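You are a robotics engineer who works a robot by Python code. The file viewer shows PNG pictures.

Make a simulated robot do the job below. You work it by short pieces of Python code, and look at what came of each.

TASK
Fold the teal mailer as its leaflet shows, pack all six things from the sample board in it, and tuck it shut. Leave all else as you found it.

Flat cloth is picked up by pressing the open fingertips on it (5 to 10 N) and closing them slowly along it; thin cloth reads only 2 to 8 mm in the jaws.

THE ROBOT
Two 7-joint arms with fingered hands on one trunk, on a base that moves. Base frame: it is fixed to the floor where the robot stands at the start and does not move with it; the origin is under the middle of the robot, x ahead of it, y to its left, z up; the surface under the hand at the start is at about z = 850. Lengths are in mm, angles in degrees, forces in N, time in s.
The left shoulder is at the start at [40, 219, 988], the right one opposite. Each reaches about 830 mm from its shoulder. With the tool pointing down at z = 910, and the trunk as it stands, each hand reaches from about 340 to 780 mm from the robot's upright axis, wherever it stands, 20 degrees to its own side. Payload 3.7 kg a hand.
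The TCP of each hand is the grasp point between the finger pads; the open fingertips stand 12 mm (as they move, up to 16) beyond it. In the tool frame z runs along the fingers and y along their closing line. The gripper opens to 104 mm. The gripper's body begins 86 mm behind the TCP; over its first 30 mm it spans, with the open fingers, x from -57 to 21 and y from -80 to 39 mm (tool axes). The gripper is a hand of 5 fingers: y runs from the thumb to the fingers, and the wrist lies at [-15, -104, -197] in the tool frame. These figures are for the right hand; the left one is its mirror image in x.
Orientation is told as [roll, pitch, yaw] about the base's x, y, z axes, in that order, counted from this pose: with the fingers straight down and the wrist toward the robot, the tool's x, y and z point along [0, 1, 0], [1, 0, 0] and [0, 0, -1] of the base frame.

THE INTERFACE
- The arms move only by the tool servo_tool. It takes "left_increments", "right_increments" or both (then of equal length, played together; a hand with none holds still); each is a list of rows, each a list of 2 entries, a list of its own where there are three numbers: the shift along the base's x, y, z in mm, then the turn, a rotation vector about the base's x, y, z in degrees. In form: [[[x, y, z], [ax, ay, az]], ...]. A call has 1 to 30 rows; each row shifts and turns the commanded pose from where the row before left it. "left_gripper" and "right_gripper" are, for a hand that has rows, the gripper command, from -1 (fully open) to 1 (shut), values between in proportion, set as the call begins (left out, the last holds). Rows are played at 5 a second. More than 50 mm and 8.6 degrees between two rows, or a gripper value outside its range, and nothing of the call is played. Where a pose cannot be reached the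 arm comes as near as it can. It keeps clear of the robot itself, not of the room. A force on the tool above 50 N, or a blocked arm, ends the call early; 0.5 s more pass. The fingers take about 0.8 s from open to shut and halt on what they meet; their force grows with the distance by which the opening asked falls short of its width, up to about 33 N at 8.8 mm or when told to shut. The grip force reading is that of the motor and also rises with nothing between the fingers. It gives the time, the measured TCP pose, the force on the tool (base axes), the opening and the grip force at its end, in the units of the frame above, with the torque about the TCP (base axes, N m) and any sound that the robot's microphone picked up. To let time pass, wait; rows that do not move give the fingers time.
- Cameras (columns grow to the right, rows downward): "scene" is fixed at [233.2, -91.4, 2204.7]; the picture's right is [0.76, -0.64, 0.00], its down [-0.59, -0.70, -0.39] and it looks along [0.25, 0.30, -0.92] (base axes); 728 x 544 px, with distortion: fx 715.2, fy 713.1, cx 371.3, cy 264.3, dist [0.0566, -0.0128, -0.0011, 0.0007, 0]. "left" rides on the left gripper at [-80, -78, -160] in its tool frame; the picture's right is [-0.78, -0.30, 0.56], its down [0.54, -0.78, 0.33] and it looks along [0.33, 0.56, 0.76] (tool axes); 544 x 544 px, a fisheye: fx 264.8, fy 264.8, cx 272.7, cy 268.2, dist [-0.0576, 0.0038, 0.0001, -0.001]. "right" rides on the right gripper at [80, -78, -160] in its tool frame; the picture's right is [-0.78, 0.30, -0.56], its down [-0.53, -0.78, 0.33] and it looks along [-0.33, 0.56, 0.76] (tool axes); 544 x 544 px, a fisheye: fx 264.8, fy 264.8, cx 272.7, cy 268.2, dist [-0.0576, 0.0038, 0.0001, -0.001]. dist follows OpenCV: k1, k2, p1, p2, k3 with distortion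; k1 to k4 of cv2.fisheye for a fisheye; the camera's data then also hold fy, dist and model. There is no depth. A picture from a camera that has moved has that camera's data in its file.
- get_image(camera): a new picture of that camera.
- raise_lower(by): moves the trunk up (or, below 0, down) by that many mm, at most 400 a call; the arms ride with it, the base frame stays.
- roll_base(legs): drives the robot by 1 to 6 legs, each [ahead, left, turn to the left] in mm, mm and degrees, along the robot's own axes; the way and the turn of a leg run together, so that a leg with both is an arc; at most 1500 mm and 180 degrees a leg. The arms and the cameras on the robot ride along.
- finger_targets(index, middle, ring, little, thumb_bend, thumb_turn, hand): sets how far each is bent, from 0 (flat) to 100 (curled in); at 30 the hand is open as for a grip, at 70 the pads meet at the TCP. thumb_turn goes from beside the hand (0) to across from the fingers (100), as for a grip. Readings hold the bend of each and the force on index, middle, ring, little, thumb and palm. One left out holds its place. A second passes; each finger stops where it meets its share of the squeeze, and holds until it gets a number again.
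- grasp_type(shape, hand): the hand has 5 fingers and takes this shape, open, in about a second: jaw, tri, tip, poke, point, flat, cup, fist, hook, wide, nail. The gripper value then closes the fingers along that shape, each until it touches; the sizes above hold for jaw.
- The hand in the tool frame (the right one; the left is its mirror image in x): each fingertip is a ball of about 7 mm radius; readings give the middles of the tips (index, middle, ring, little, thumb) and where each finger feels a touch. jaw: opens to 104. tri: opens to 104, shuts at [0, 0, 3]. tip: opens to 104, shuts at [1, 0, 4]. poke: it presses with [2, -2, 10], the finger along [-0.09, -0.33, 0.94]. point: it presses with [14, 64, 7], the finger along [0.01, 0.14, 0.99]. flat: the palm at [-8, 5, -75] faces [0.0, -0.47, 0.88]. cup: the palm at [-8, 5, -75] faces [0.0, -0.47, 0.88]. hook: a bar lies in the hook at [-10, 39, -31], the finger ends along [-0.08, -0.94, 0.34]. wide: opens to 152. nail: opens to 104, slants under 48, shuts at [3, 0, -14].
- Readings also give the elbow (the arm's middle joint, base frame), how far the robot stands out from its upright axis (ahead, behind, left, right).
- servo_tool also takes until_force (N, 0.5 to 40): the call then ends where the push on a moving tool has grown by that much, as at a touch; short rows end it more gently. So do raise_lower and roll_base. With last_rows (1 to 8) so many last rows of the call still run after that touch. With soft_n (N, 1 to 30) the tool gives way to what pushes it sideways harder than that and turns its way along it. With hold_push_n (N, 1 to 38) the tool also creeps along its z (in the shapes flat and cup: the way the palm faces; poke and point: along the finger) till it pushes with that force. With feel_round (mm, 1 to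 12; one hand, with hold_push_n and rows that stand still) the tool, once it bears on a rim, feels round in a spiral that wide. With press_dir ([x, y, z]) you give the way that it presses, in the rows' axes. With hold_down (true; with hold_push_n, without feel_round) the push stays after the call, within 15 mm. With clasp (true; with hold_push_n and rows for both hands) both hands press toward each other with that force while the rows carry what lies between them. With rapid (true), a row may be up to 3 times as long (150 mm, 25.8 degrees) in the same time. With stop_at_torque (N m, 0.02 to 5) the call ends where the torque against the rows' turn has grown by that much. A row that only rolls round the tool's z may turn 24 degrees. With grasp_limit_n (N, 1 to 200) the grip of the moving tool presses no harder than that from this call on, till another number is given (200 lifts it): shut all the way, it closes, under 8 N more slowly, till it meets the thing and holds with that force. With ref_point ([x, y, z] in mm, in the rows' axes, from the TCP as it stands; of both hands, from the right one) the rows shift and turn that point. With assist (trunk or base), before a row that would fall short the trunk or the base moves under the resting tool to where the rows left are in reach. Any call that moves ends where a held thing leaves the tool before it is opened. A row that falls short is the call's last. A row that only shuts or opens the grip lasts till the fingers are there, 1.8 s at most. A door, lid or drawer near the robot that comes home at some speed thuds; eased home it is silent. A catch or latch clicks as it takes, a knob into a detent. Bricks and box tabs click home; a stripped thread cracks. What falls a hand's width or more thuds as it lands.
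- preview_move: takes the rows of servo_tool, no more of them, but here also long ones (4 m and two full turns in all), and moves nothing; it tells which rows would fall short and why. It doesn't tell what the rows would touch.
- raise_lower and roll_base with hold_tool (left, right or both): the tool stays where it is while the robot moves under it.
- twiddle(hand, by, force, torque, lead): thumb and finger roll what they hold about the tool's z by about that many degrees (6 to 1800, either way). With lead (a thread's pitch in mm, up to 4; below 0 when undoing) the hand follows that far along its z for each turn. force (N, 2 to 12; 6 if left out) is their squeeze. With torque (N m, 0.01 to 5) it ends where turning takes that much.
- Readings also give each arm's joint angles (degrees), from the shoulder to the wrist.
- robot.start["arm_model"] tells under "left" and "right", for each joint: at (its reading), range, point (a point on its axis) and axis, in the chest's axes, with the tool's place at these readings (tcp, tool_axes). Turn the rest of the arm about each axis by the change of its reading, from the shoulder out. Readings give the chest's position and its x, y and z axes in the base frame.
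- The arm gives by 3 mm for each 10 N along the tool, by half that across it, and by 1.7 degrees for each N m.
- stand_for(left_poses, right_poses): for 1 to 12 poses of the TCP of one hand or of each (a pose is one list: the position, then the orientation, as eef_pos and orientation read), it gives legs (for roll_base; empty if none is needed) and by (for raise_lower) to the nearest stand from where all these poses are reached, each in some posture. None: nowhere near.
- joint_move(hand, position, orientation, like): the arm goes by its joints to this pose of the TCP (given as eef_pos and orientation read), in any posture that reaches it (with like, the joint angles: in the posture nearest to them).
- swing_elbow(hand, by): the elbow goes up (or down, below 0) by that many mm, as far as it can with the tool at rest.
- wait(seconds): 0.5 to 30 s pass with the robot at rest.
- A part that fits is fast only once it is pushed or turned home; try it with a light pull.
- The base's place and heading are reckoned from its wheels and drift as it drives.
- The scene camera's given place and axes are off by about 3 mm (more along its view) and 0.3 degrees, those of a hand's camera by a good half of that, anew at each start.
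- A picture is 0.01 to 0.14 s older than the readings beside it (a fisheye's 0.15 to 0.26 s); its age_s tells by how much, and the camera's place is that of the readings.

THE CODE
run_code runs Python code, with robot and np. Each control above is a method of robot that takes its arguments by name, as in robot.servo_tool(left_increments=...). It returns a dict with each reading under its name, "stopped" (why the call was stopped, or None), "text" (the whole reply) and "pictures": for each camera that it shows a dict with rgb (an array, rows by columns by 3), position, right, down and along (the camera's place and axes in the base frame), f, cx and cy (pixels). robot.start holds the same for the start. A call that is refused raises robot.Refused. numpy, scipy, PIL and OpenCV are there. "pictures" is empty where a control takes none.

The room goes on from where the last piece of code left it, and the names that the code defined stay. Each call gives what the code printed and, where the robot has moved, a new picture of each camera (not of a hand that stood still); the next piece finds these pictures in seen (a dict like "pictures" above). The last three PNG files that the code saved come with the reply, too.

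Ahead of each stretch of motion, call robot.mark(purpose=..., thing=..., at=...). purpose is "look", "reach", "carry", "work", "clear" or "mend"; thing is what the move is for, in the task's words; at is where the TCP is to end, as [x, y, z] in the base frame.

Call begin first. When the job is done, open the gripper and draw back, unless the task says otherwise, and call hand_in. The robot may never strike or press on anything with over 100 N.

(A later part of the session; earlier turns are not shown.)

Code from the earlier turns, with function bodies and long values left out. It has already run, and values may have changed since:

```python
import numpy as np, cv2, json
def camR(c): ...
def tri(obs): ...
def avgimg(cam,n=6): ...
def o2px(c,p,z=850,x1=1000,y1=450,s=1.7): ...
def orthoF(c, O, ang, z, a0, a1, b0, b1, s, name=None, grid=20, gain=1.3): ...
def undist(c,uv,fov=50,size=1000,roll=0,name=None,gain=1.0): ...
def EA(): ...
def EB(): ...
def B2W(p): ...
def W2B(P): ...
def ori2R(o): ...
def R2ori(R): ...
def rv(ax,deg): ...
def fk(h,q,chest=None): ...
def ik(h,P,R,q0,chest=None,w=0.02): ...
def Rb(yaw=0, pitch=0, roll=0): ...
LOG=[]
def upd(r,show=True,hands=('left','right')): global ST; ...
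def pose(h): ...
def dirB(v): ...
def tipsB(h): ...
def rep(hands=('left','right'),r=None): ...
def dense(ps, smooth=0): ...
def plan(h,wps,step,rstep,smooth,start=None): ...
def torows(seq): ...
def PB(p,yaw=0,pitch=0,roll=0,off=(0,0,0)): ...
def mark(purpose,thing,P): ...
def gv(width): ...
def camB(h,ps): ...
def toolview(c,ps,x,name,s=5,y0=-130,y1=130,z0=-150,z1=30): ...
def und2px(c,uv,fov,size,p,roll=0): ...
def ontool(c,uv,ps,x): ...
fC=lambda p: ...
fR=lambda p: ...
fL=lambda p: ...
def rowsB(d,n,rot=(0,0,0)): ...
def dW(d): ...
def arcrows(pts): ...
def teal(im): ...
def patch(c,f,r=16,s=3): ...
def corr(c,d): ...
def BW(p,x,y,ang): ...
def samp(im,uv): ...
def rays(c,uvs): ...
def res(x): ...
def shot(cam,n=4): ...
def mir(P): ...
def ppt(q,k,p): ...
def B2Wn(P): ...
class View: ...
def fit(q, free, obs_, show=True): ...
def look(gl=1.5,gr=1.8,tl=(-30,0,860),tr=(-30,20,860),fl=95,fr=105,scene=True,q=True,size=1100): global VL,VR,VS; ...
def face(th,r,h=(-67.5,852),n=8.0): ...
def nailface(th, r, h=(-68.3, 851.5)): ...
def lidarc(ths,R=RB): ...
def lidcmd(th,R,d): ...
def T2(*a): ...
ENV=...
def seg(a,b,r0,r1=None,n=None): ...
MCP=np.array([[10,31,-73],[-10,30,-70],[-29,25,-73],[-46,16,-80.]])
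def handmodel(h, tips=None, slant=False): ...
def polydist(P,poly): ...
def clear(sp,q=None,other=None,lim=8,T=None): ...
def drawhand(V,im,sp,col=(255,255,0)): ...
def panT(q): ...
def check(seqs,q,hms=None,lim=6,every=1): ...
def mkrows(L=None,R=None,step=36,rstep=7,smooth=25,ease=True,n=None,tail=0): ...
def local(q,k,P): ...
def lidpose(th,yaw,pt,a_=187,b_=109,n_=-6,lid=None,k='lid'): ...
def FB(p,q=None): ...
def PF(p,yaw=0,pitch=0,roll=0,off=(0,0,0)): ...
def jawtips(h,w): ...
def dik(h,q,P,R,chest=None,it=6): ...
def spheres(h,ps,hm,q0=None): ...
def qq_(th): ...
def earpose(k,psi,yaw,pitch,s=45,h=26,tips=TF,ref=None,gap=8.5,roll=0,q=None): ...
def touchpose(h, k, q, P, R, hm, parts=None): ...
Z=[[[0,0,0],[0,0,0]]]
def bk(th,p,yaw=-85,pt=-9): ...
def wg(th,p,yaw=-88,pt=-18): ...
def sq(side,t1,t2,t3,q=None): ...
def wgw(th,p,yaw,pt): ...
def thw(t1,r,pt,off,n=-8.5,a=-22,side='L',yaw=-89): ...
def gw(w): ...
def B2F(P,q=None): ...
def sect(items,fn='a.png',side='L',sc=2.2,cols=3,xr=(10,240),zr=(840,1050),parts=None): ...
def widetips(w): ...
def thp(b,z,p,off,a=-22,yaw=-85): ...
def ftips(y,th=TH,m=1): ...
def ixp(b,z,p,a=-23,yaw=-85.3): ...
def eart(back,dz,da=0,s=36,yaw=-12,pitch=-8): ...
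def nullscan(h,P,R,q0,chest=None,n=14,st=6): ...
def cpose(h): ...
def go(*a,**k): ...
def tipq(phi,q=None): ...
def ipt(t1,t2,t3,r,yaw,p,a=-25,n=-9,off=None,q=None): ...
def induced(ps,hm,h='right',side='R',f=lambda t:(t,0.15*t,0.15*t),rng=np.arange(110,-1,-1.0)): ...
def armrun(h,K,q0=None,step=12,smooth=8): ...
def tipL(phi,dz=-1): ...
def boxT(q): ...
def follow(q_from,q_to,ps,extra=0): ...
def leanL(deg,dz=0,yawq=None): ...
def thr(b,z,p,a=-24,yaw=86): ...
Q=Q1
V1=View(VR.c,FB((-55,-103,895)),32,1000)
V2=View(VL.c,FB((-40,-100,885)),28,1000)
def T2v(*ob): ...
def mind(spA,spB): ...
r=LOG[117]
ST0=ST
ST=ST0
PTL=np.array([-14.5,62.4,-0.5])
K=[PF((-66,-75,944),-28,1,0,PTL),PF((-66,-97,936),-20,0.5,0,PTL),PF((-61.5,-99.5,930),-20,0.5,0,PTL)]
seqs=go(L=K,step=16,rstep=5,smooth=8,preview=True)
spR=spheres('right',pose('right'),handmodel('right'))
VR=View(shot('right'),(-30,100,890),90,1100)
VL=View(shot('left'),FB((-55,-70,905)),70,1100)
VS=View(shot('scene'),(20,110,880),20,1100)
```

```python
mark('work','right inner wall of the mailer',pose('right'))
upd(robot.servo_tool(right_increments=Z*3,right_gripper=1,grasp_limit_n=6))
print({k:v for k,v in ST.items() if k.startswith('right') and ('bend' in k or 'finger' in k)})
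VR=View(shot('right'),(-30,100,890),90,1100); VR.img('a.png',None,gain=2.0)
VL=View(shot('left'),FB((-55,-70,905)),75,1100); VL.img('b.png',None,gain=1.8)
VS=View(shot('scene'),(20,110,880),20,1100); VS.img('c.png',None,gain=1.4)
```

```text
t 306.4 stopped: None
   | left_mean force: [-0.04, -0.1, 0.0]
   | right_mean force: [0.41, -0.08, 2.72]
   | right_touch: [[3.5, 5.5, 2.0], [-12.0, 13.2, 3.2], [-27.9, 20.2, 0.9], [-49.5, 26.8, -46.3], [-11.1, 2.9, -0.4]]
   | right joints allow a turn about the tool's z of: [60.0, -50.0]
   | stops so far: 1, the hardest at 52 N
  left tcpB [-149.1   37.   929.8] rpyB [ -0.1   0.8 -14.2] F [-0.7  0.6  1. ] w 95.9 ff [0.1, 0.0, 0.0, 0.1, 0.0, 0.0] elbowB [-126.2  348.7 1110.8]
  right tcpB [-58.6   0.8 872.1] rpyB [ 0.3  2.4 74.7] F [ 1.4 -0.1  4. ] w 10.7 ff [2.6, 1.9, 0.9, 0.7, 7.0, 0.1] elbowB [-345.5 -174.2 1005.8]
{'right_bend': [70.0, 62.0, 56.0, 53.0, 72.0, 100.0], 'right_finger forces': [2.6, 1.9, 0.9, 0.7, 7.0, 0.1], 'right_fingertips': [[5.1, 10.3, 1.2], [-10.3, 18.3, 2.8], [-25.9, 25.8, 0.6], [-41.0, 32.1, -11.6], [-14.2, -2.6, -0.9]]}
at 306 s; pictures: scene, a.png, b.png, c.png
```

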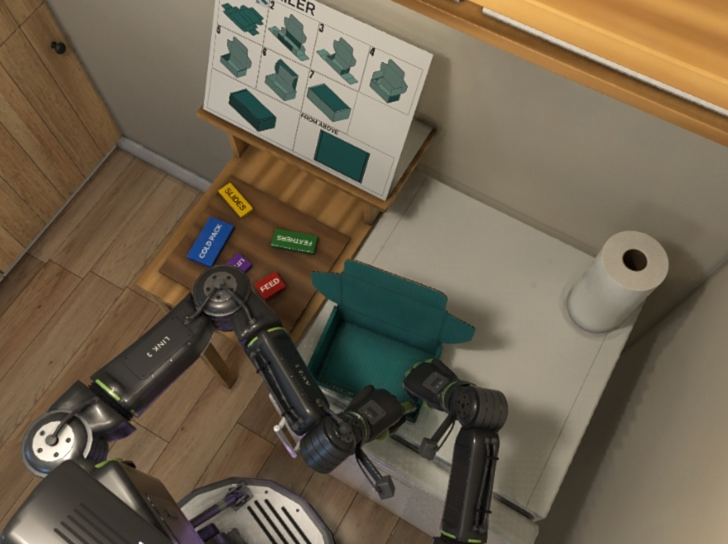

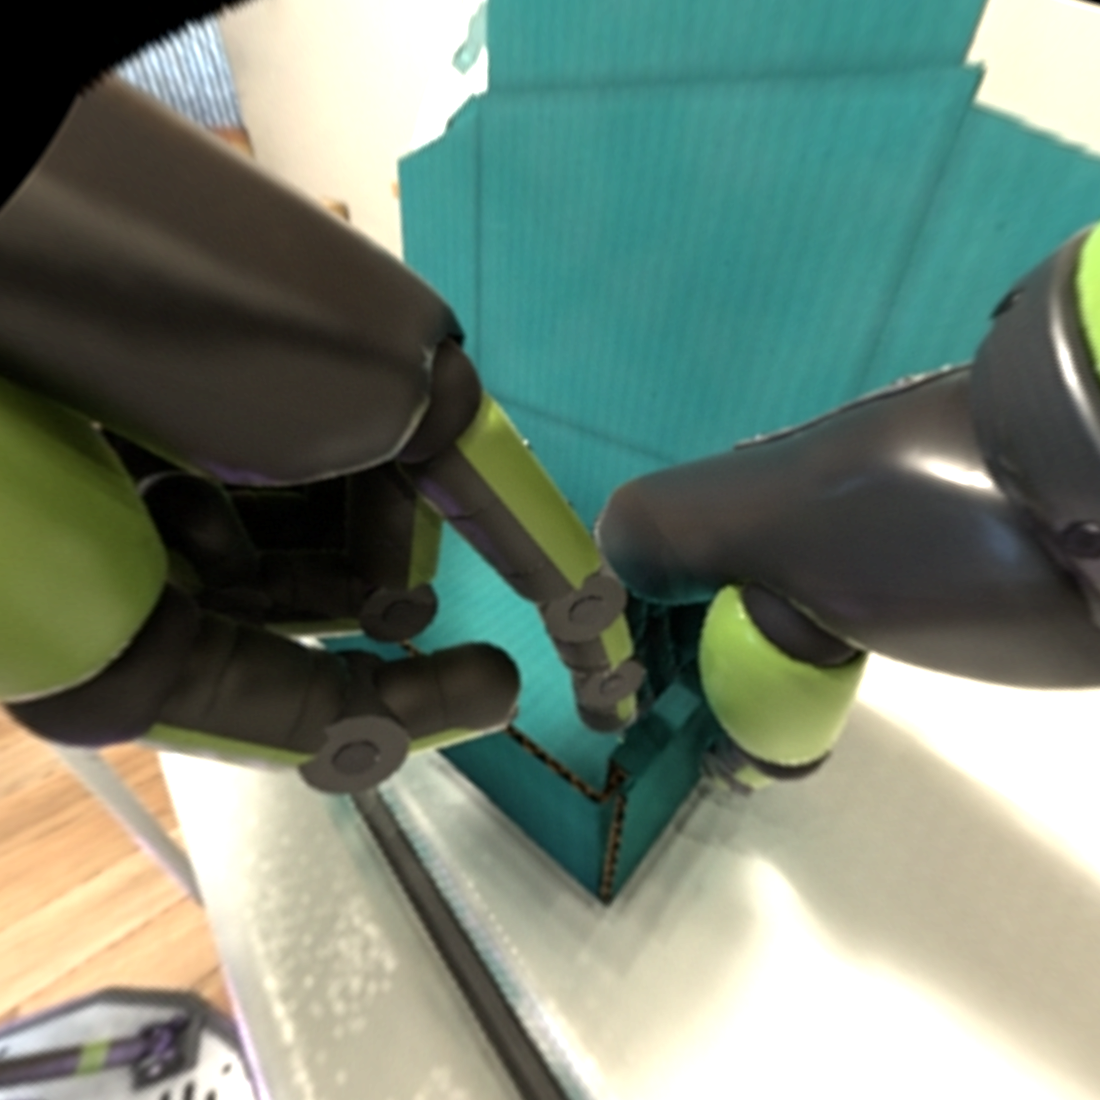

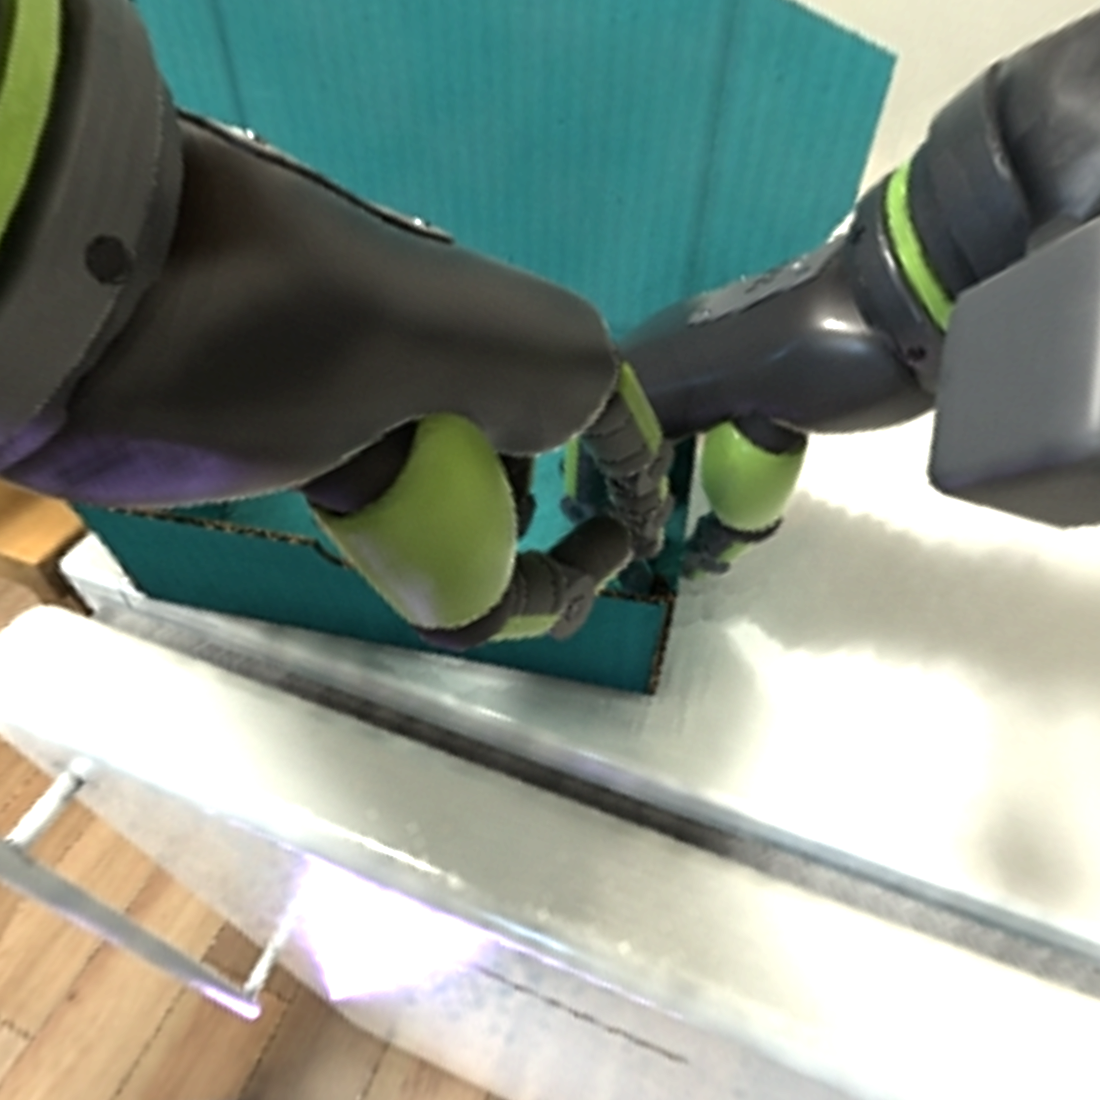

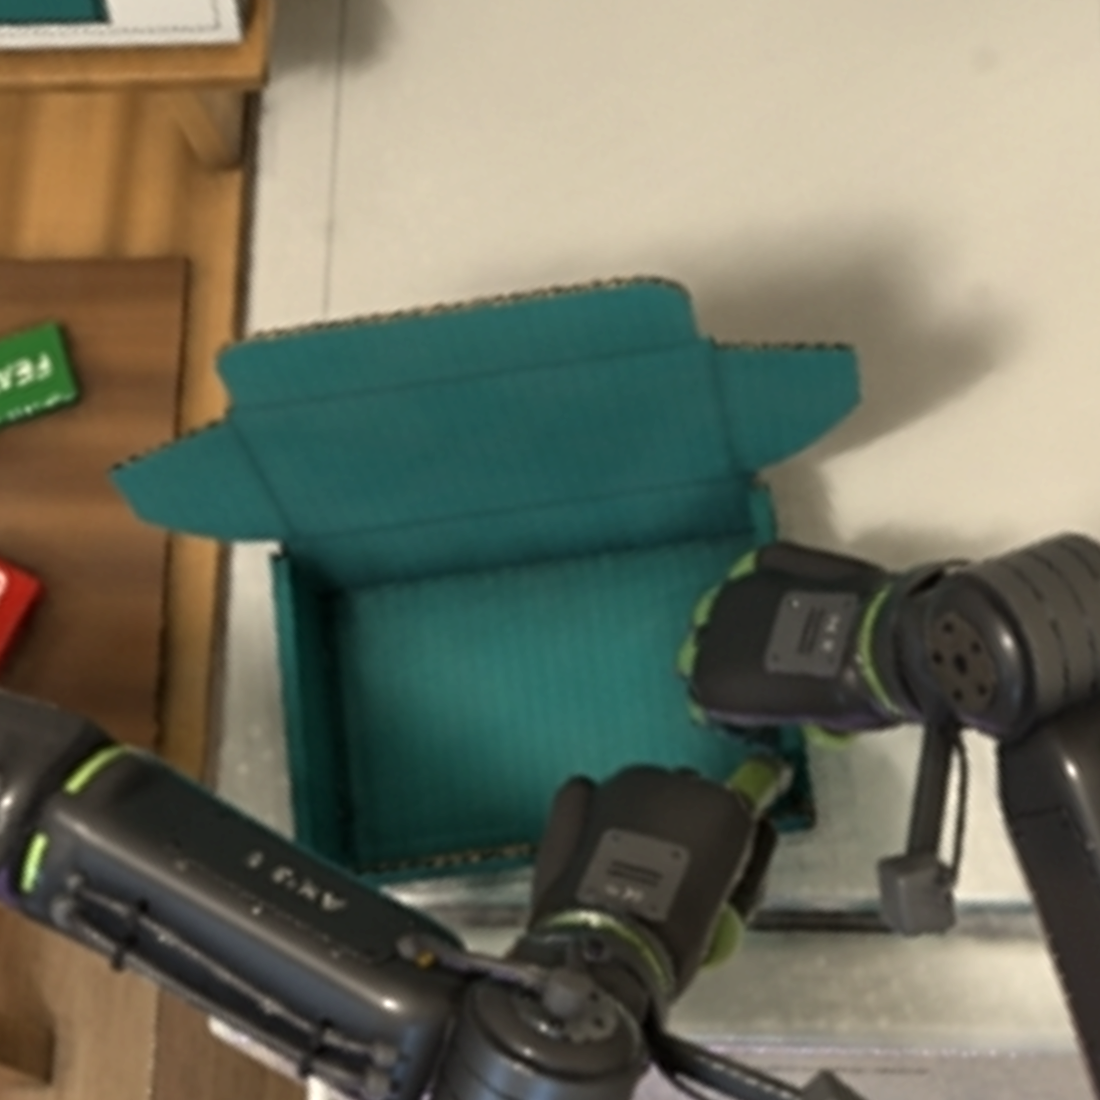

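```python
obs=[(VR,(603,800),'front',(-133.3,-104)),(VR,(607,903),'floor',(-70,-107.5,-1.5)),(VR,(983,65),'lid',(268.5,-96)),(VR,(478,96),'lid',(268.5,96)),(VR,(399,163),'wingL',(243.5,152.5)),
(VL,(672,600),'front',(-133.3,-104)),(VL,(654,694),'floor',(-70,-107.5,-1.5)),(VL,(148,598),'floor',(-70,107.5,-1.5)),(VL,(896,56),'wingR',(243.5,-152.5))]
Q=fit(Q,['da','db','dyaw','front','back','lid','wingL','wingR'],obs)
print([B2F(t) for t in tipsB('right')],B2F(tipsB('left')[0]))
V1=View(VR.c,FB((-60,-103,915)),26,1000); V1.img('a.png',None,gain=2.6)
V2=View(VL.c,FB((-60,-103,915)),22,1000); V2.img('b.png',None,gain=2.8)
print(V1.px(np.array([tipsB('left')[0]])),V2.px(np.array([tipsB('left')[0]])))
```

```text
{'da': np.float64(-43.4), 'db': np.float64(108.4), 'dyaw': np.float64(8.8), 'front': np.float64(84.0), 'back': np.float64(75.1), 'lid': np.float64(15.2), 'wingL': np.float64(7.0), 'wingR': np.float64(4.4)} res [-0.   1.2 -0.5  3.2 -0.5 -0.3  0.1  0.1  0.2 -0.2 -2.5  3.7 -0.8  0.8  0.1 -0.1  0.1 -0.3]
[array([-32. , -92.5, 870.5]), array([-14.7, -91.5, 868.5]), array([  2.7, -91. , 870.3]), array([ 19.3, -91. , 882.1]), array([ -19.6, -112.1,  873. ])] [-64.2 -91.8 928.7]
[[264. 475.]] [[372.2 433.7]]
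at 306 s; pictures: a.png, b.png
```

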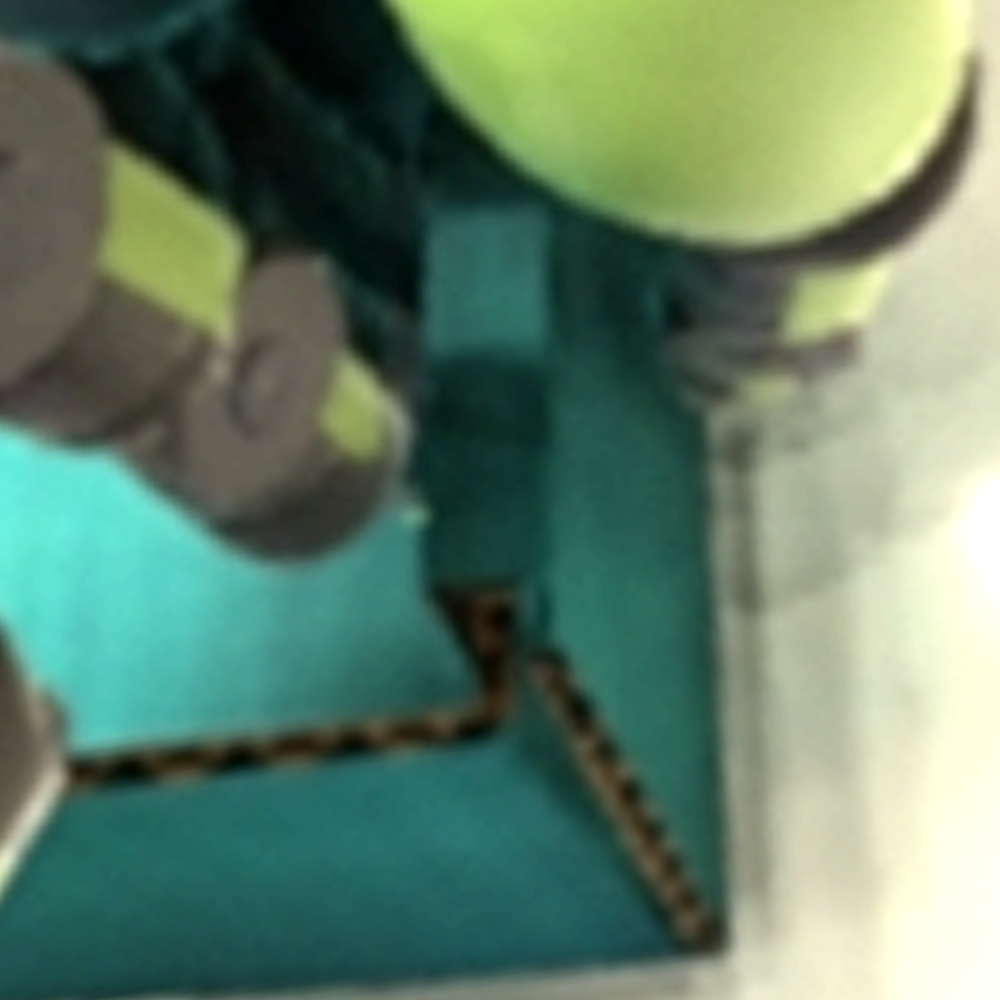

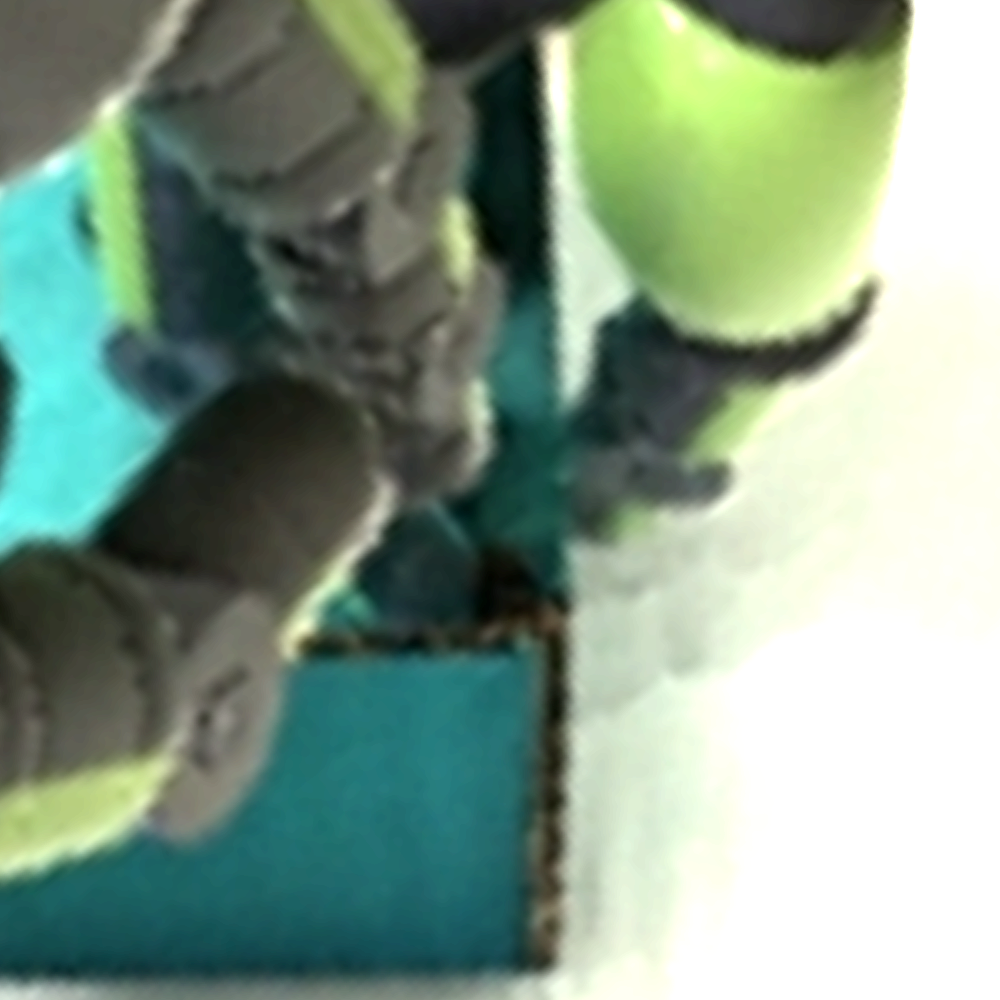

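```python
for nm,a,b in [('tip',(295,465),(415,425)),('ridge in',(430,590),(475,548)),('ridge out',(550,590),(565,560)),('wall',(545,660),(560,605)),('bottom',(722,948),(550,972))]:
    p,e=T2v((V1,a),(V2,b)); print(nm,B2F(p),e)
spR=spheres('right',pose('right'),handmodel('right'))
P,R=pose('left')
for da,db in [(0,0),(0,-5),(2,-5),(4,-5),(6,-5)]:
    d=FB((da,db,0))-FB((0,0,0)); print(da,db,mind(spheres('left',(P+dW(d)+[0,0,-4],R),handmodel('left')),spR))
```

```text
tip [-66.5 -95.6 932.4] [0.2, 0.2]
ridge in [ -69.4 -100.3  920. ] [0.6, 0.6]
ridge out [ -70.4 -108.1  919.5] [0.7, 0.7]
wall [ -74.6 -107.5  918.4] [0.8, 0.8]
bottom [ -72.4 -107.1  854.4] [1.4, 1.4]
0 0 (3.2, 'index', 'palm')
0 -5 (1.8, 'index', 'palm')
2 -5 (-0.0, 'index', 'palm')
4 -5 (-1.8, 'index', 'palm')
6 -5 (-3.6, 'index', 'palm')
at 306 s; pictures: none, as the robot has not moved
```

```python
def dF(d): return FB((d[0],d[1],0))-FB((0,0,0))+np.array([0,0,d[2]])
P,R=pose('left')
mark('work','right inner wall of the mailer',P+np.array(dW(dF((3.5,-5,-10)))))
upd(robot.servo_tool(left_increments=rowsB(dF((3.5,-5.2,-1)),1)+rowsB(dF((0,0,-6)),2),until_force=2.5))
print(B2F(tipsB('left')[0]),[B2F(t) for t in tipsB('right')])
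V1=View(shot('right'),FB((-60,-103,915)),26,1000); V1.img('a.png',None,gain=2.6)
V2=View(shot('left'),FB((-60,-103,915)),22,1000); V2.img('b.png',None,gain=2.8)
```

```text
t 307.9 stopped: stopped in row 3 (left hand): the force on the tool changed by as much as was asked; the commanded pose now lies on the row's line, as far along as the tool got
   | left_touch: [[-12.0, 62.3, 5.5], -, -, -, -]
   | right_touch: [[4.2, 8.6, 2.0], [-13.2, 15.0, 2.4], [-30.5, 22.6, 1.0], -, [-6.1, 1.8, 1.0]]
   | left joints allow a turn about the tool's z of: [190.0, -100.0]
   | stops so far: 1, the hardest at 52 N
   | stopped in row 3 (left hand): the force on the tool changed by as much as was asked; the commanded pose now lies on the row's line, as far along as the tool got
  left tcpB [-144.1   30.7  925.1] rpyB [ -0.2   0.6 -14.5] F [ 0.  -0.9  1.4] w 0.0 ff [1.3, 0.1, 0.0, 0.1, 0.1, 0.1] elbowB [-128.9  345.7 1106.9]
  right tcpB [-58.7   0.8 871.8] rpyB [ 0.5  2.4 74.7] F [ 1.  -1.9  1.5] w 11.9 ff [1.2, 1.5, 0.5, 0.3, 4.4, 0.0] elbowB [-346.5 -174.9 1007.8]
[-60.5 -99.1 924.2] [array([-31.7, -89. , 870.3]), array([-14.3, -90.3, 867.6]), array([  4.8, -90.8, 870.5]), array([ 20.6, -90.1, 881.6]), array([ -24.8, -109.9,  869.8])]
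at 308 s; pictures: scene, left, a.png, b.png
```

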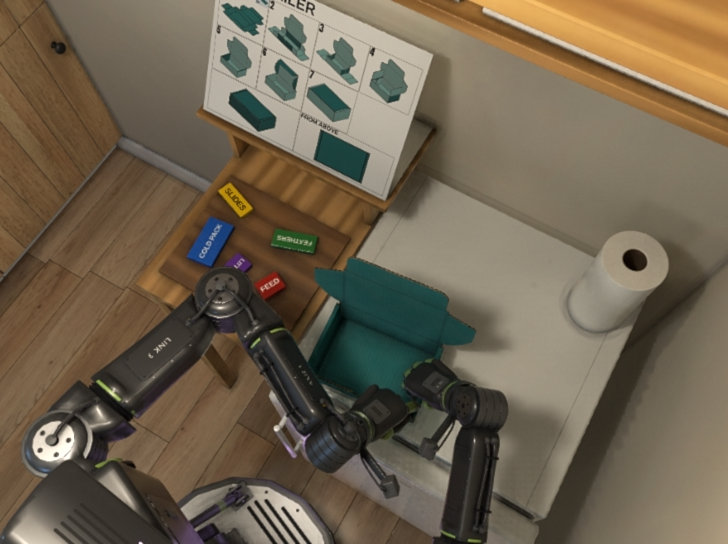

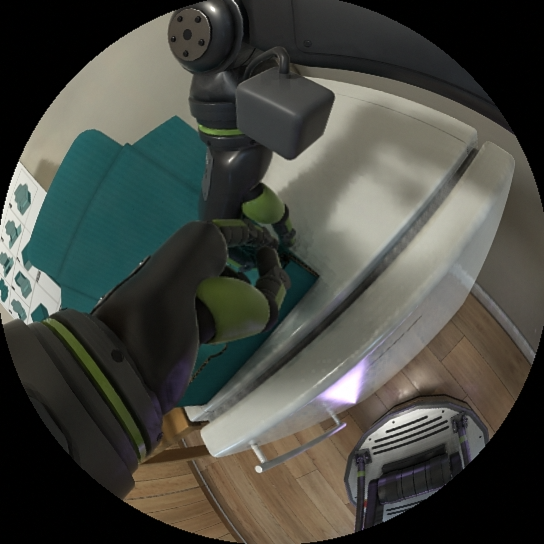

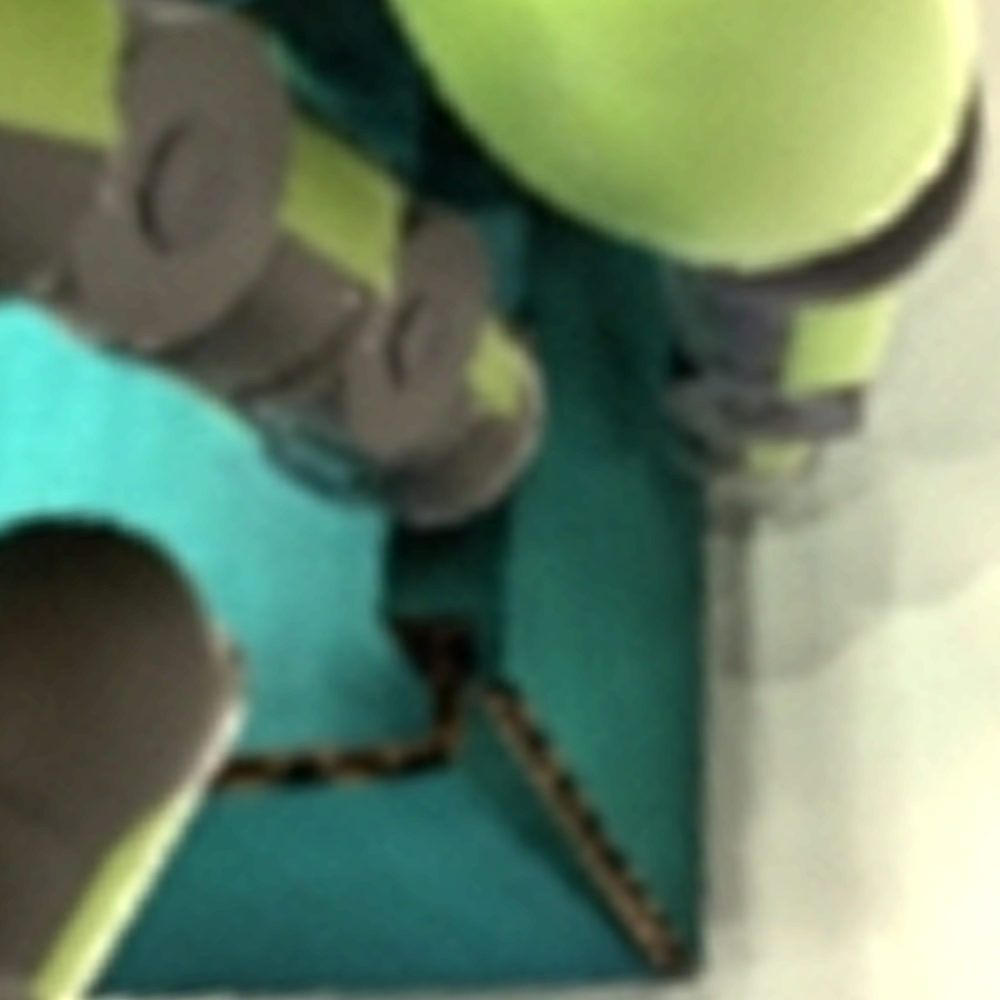

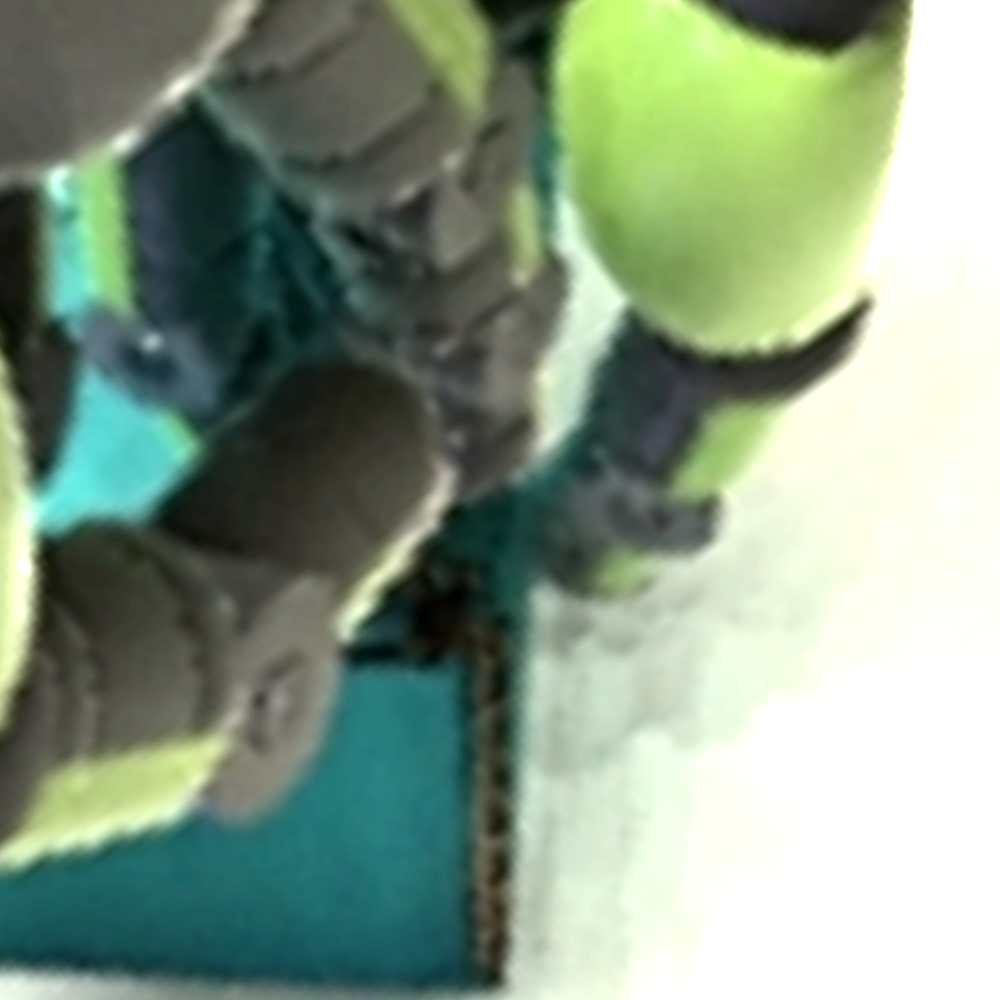

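```python
upd(robot.servo_tool(left_increments=rowsB(dF((-1,2,1.5)),1)+rowsB(dF((-0.5,2.2,-0.5)),1)))
print(B2F(tipsB('left')[0]),[B2F(t) for t in tipsB('right')])
V1=View(shot('right'),FB((-60,-103,915)),26,1000); V1.img('a.png',None,gain=2.6)
V2=View(shot('left'),FB((-60,-103,915)),22,1000); V2.img('b.png',None,gain=2.8)
```

```text
t 308.8 stopped: None
   | left_touch: [[-14.2, 63.4, 5.5], -, -, -, -]
   | right_touch: [[3.8, 9.3, 1.6], [-12.0, 14.9, 3.4], -, [-44.6, 26.8, -12.1], [-6.3, 3.3, 0.5]]
   | left joints allow a turn about the tool's z of: [190.0, -110.0]
   | stops so far: 1, the hardest at 52 N
  left tcpB [-145.    36.   926.2] rpyB [  0.    0.6 -14.3] F [-1.1  0.5  0.5] w 95.9 ff [0.3, 0.0, 0.0, 0.0, 0.1, 0.0] elbowB [-128.4  347.7 1106.2]
  right tcpB [-58.7   1.2 871.8] rpyB [ 0.5  2.4 74.7] F [-0.1 -0.2  1. ] w 11.1 ff [2.1, 1.7, 0.0, 0.3, 4.2, 0.0] elbowB [-346.7 -173.3 1006.4]
[-59.4 -93.8 926.4] [array([-31.6, -88.6, 870.3]), array([-14.4, -88.4, 867.4]), array([  4.7, -89. , 870.9]), array([ 20.5, -91.6, 881.4]), array([ -25., -109.,  871.])]
at 309 s; pictures: scene, left, a.png, b.png
```

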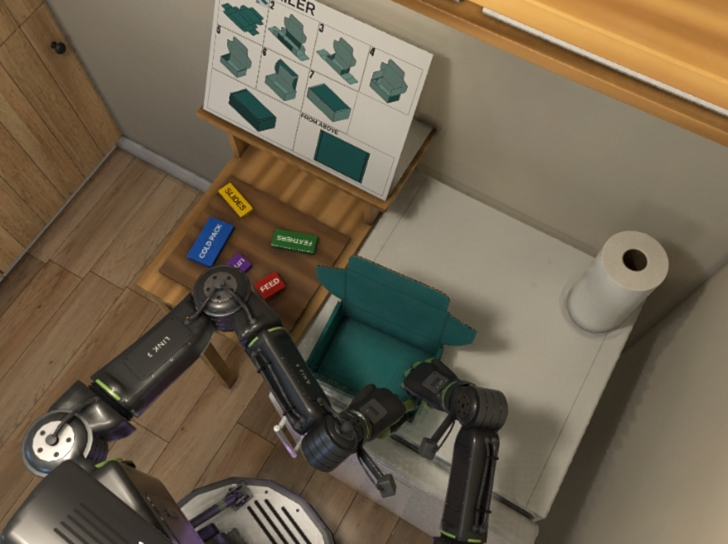

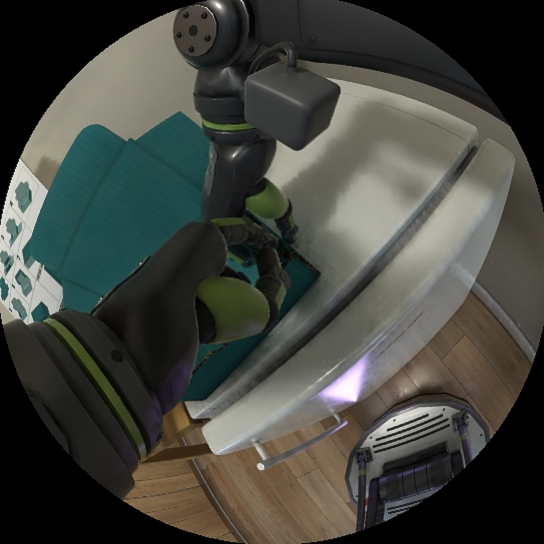

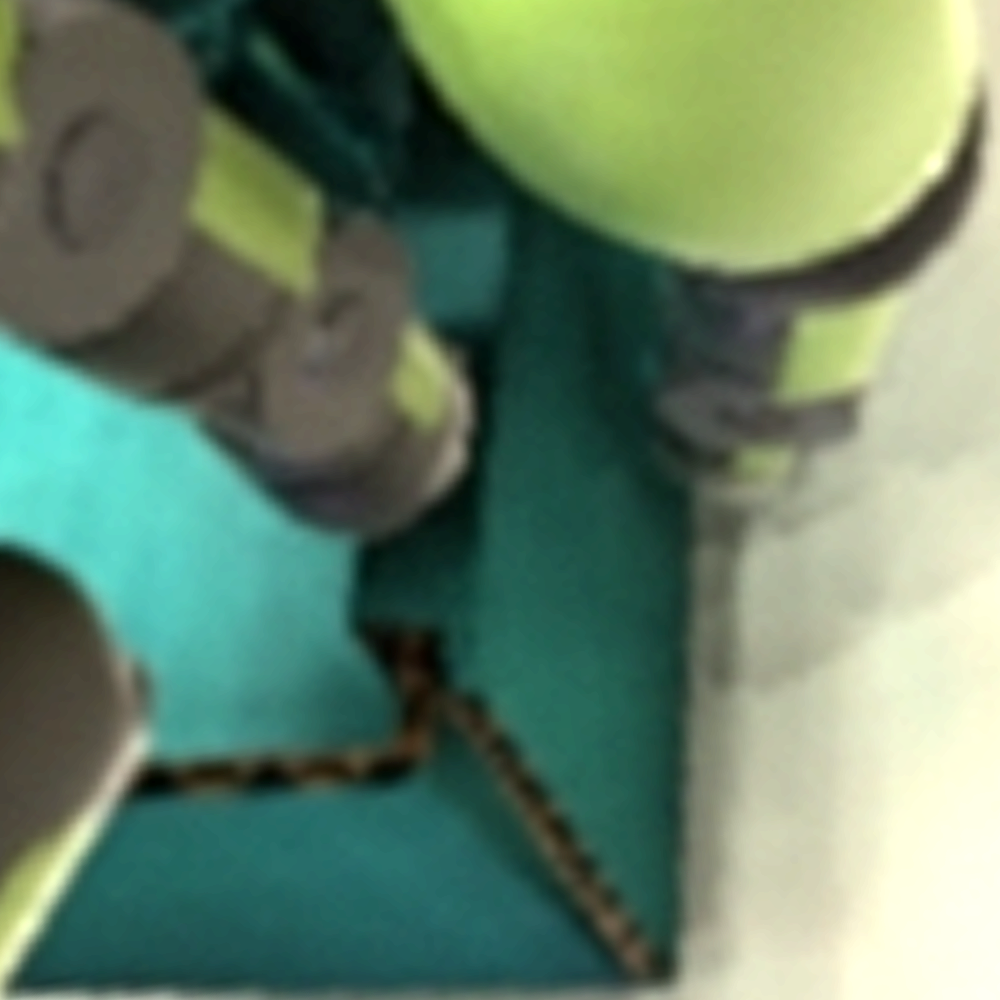

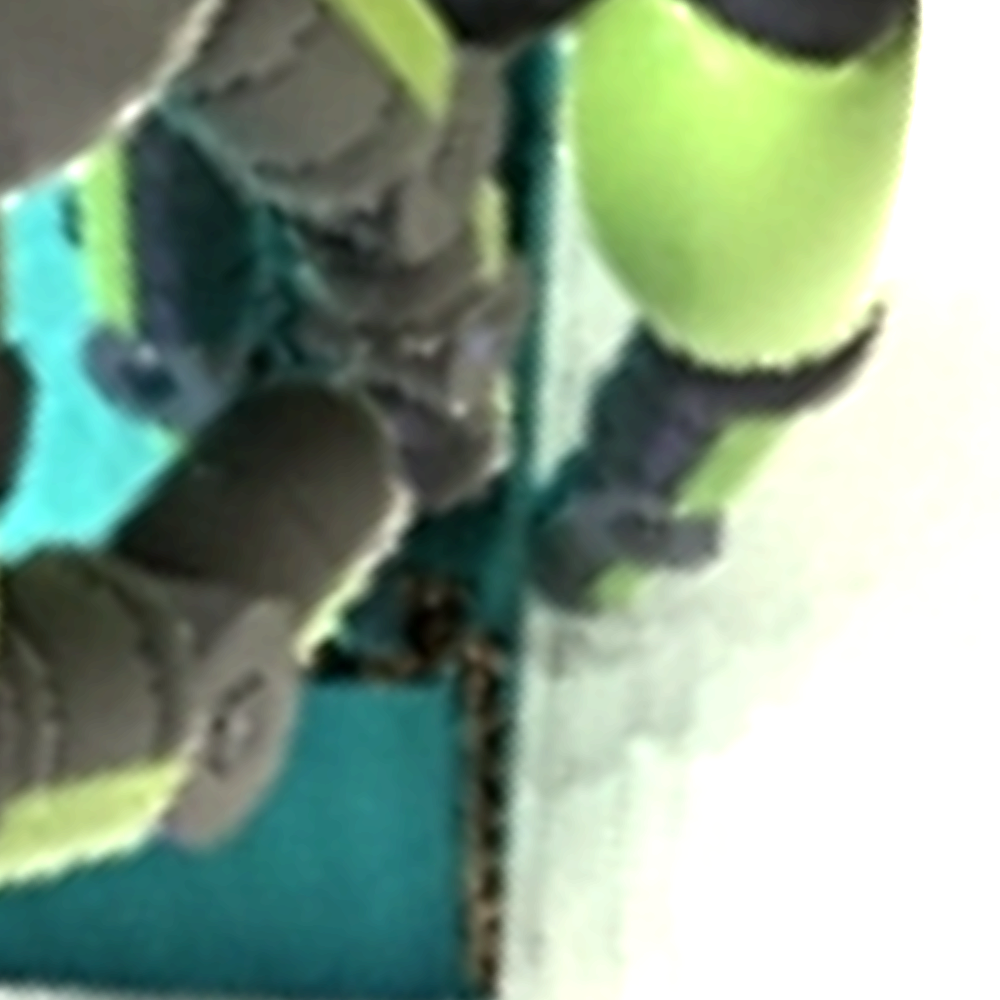

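```python
PRE=pose('left')
upd(robot.servo_tool(left_increments=rowsB(dF((-4.5,2.5,0)),6)+Z*4,hold_push_n=36,press_dir=[0,0,-1]))
print(B2F(tipsB('left')[0]),[B2F(t) for t in tipsB('right')])
V1=View(shot('right'),FB((-60,-103,905)),30,1000); V1.img('a.png',None,gain=2.6)
V2=View(shot('left'),FB((-60,-103,905)),26,1000); V2.img('b.png',None,gain=2.8)
```

```text
t 311.3 stopped: None
   | left_mean force: [-6.16, -1.98, 31.94]
   | left_touch: [[-10.3, 72.0, 0.8], -, -, -, -]
   | right_mean force: [4.29, -0.72, -0.01]
   | right_touch: [[3.8, 9.1, 3.1], [-13.5, 14.5, 3.9], -, [-43.4, 25.7, -11.9], [-6.1, 1.5, 1.1]]
   | left joints allow a turn about the tool's z of: [180.0, -90.0]
   | heard: click, click
   | stops so far: 1, the hardest at 52 N
  left tcpB [-148.1   32.9  911.2] rpyB [ -2.1  -5.  -14.7] F [-5.9  1.1 37. ] w 0.0 ff [36.0, 0.0, 0.1, 0.0, 0.0, 0.1] elbowB [-130.   348.7 1094.6]
  right tcpB [-61.4   0.9 873. ] rpyB [ 0.2  2.5 74.5] F [ 4.  -0.9  0. ] w 10.9 ff [0.8, 1.1, 0.0, 0.2, 4.0, 0.0] elbowB [-344.4 -175.5 1007.9]
[-56.8 -98.  920.9] [array([-34.3, -88.4, 871.4]), array([-15.9, -89.4, 867.9]), array([  1.7, -89.2, 871.4]), array([ 16.8, -92.4, 883.7]), array([ -27.8, -108.9,  872.3])]
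at 311 s; pictures: scene, left, a.png, b.png
```

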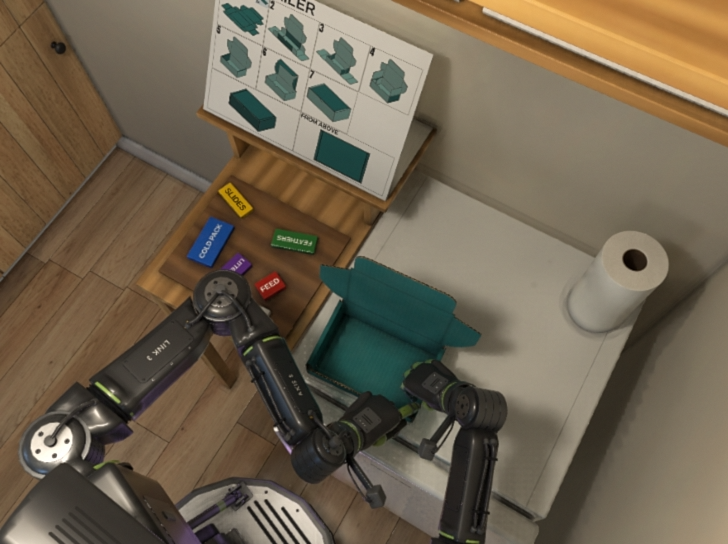

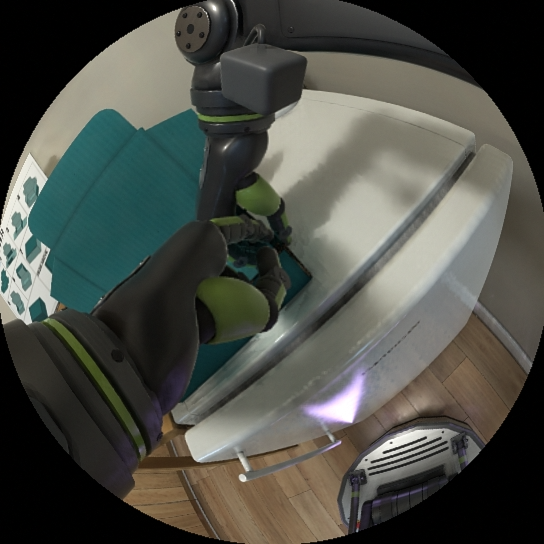

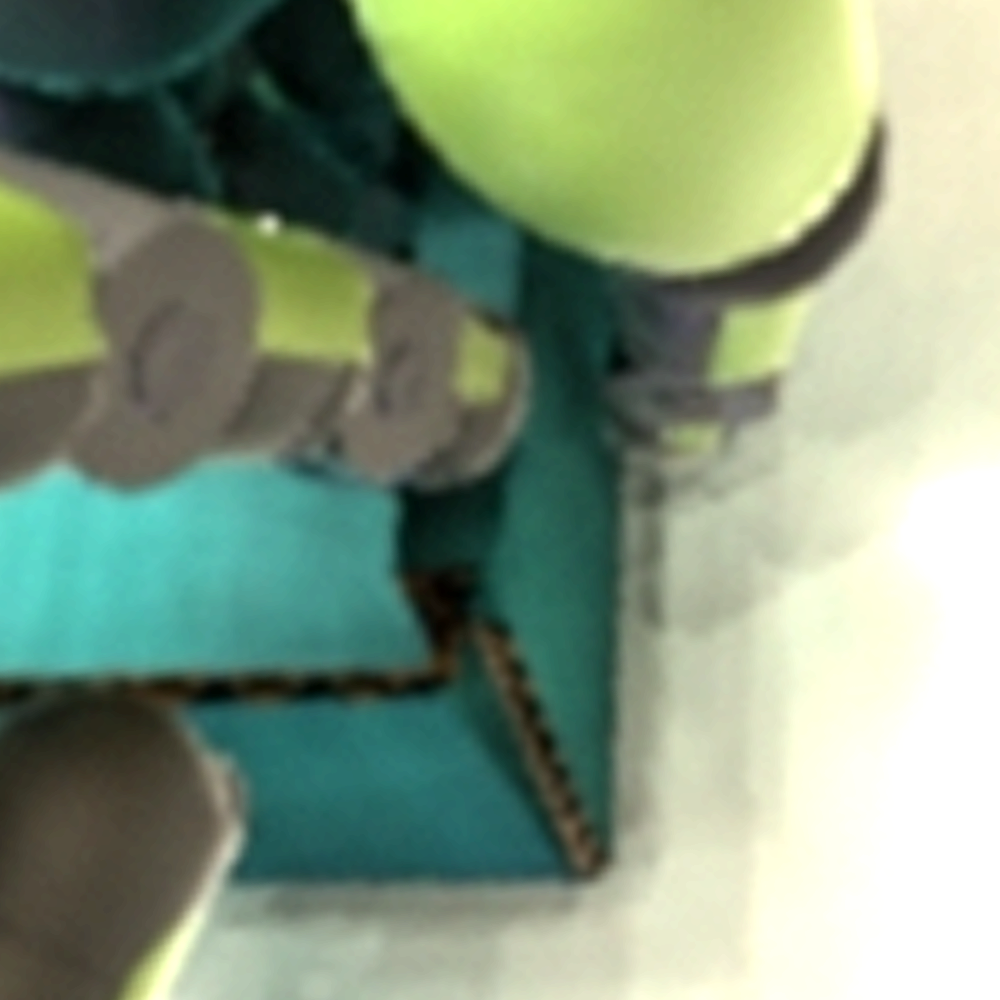

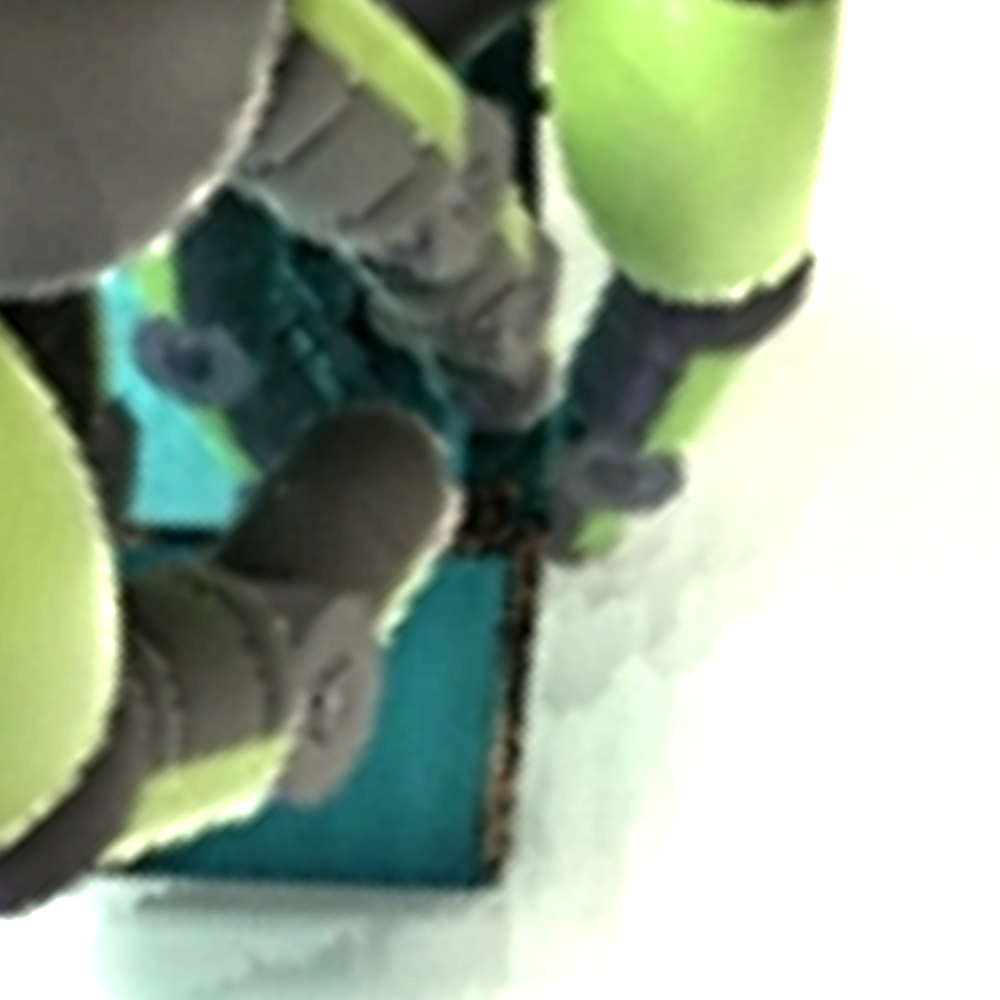

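```python
am=robot.start['arm_model']
for h in am: print(h,[j['range'] for j in am[h]['joints']] if isinstance(am[h],dict) and 'joints' in am[h] else am[h].keys())
print(ST['left_joint angles'],ST['right_joint angles'])
print(ENV); print(MCP)
print(W2B(np.array(ST['chest_position'])) if 'chest_position' in ST else [k for k in ST if 'chest' in k])
p,r,pts,_=fk('left',np.array(ST['left_joint angles'],float)); print(W2B(pts))
p,r,pts,_=fk('right',np.array(ST['right_joint angles'],float)); print(W2B(pts))
```

```text
left dict_keys(['at', 'range', 'point', 'axis', 'slides', 'tcp', 'tool_axes'])
right dict_keys(['at', 'range', 'point', 'axis', 'slides', 'tcp', 'tool_axes'])
[84.9, 12.4, -89.7, 113.0, 43.6, -99.7, 102.2] [65.9, 16.7, -53.9, 67.7, 84.7, -84.8, -52.7]
{'fridge': ((-129, -279, 0), (380, 260, 850)), 'door': ((-191, -277, 0), (-141, 258, 846)), 'table': ((-133, 268, 700), (400, 625, 851)), 'board': ((-88, 291, 850), (171, 595, 857)), 'post': ((214, 268, 850), (400, 290, 980)), 'shelf': ((201, 228, 974), (400, 650, 992)), 'leaflet': ((213, 234, 990), (400, 640, 1300)), 'rwall': ((-1500, -500, 0), (500, -360, 2500)), 'bwall': ((392, -500, 0), (500, 1500, 2500)), 'roll': ((228, -262, 850), (342, -148, 1090)), 'goods': ((-82, 330, 856), (150, 575, 875))}
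[[ 10.  31. -73.]
 [-10.  30. -70.]
 [-29.  25. -73.]
 [-46.  16. -80.]]
['chest position', 'chest axes']
[[-466.3  343.4 1122.3]
 [-443.2  407.9 1122.4]
 [-349.1  395.9 1114.3]
 [-132.2  348.  1095.2]
 [-162.2  257.  1095.4]
 [-262.5   85.1 1099.4]
 [-227.1   74.2 1058.6]]
[[-568.    59.8 1122. ]
 [-591.1   -4.7 1122. ]
 [-521.9  -58.5 1084.9]
 [-346.8 -172.5 1007.3]
 [-253.3 -157.6 1021.3]
 [ -71.9  -94.3 1073.9]
 [ -63.7  -64.2 1028.5]]
at 311 s; pictures: none, as the robot has not moved
```

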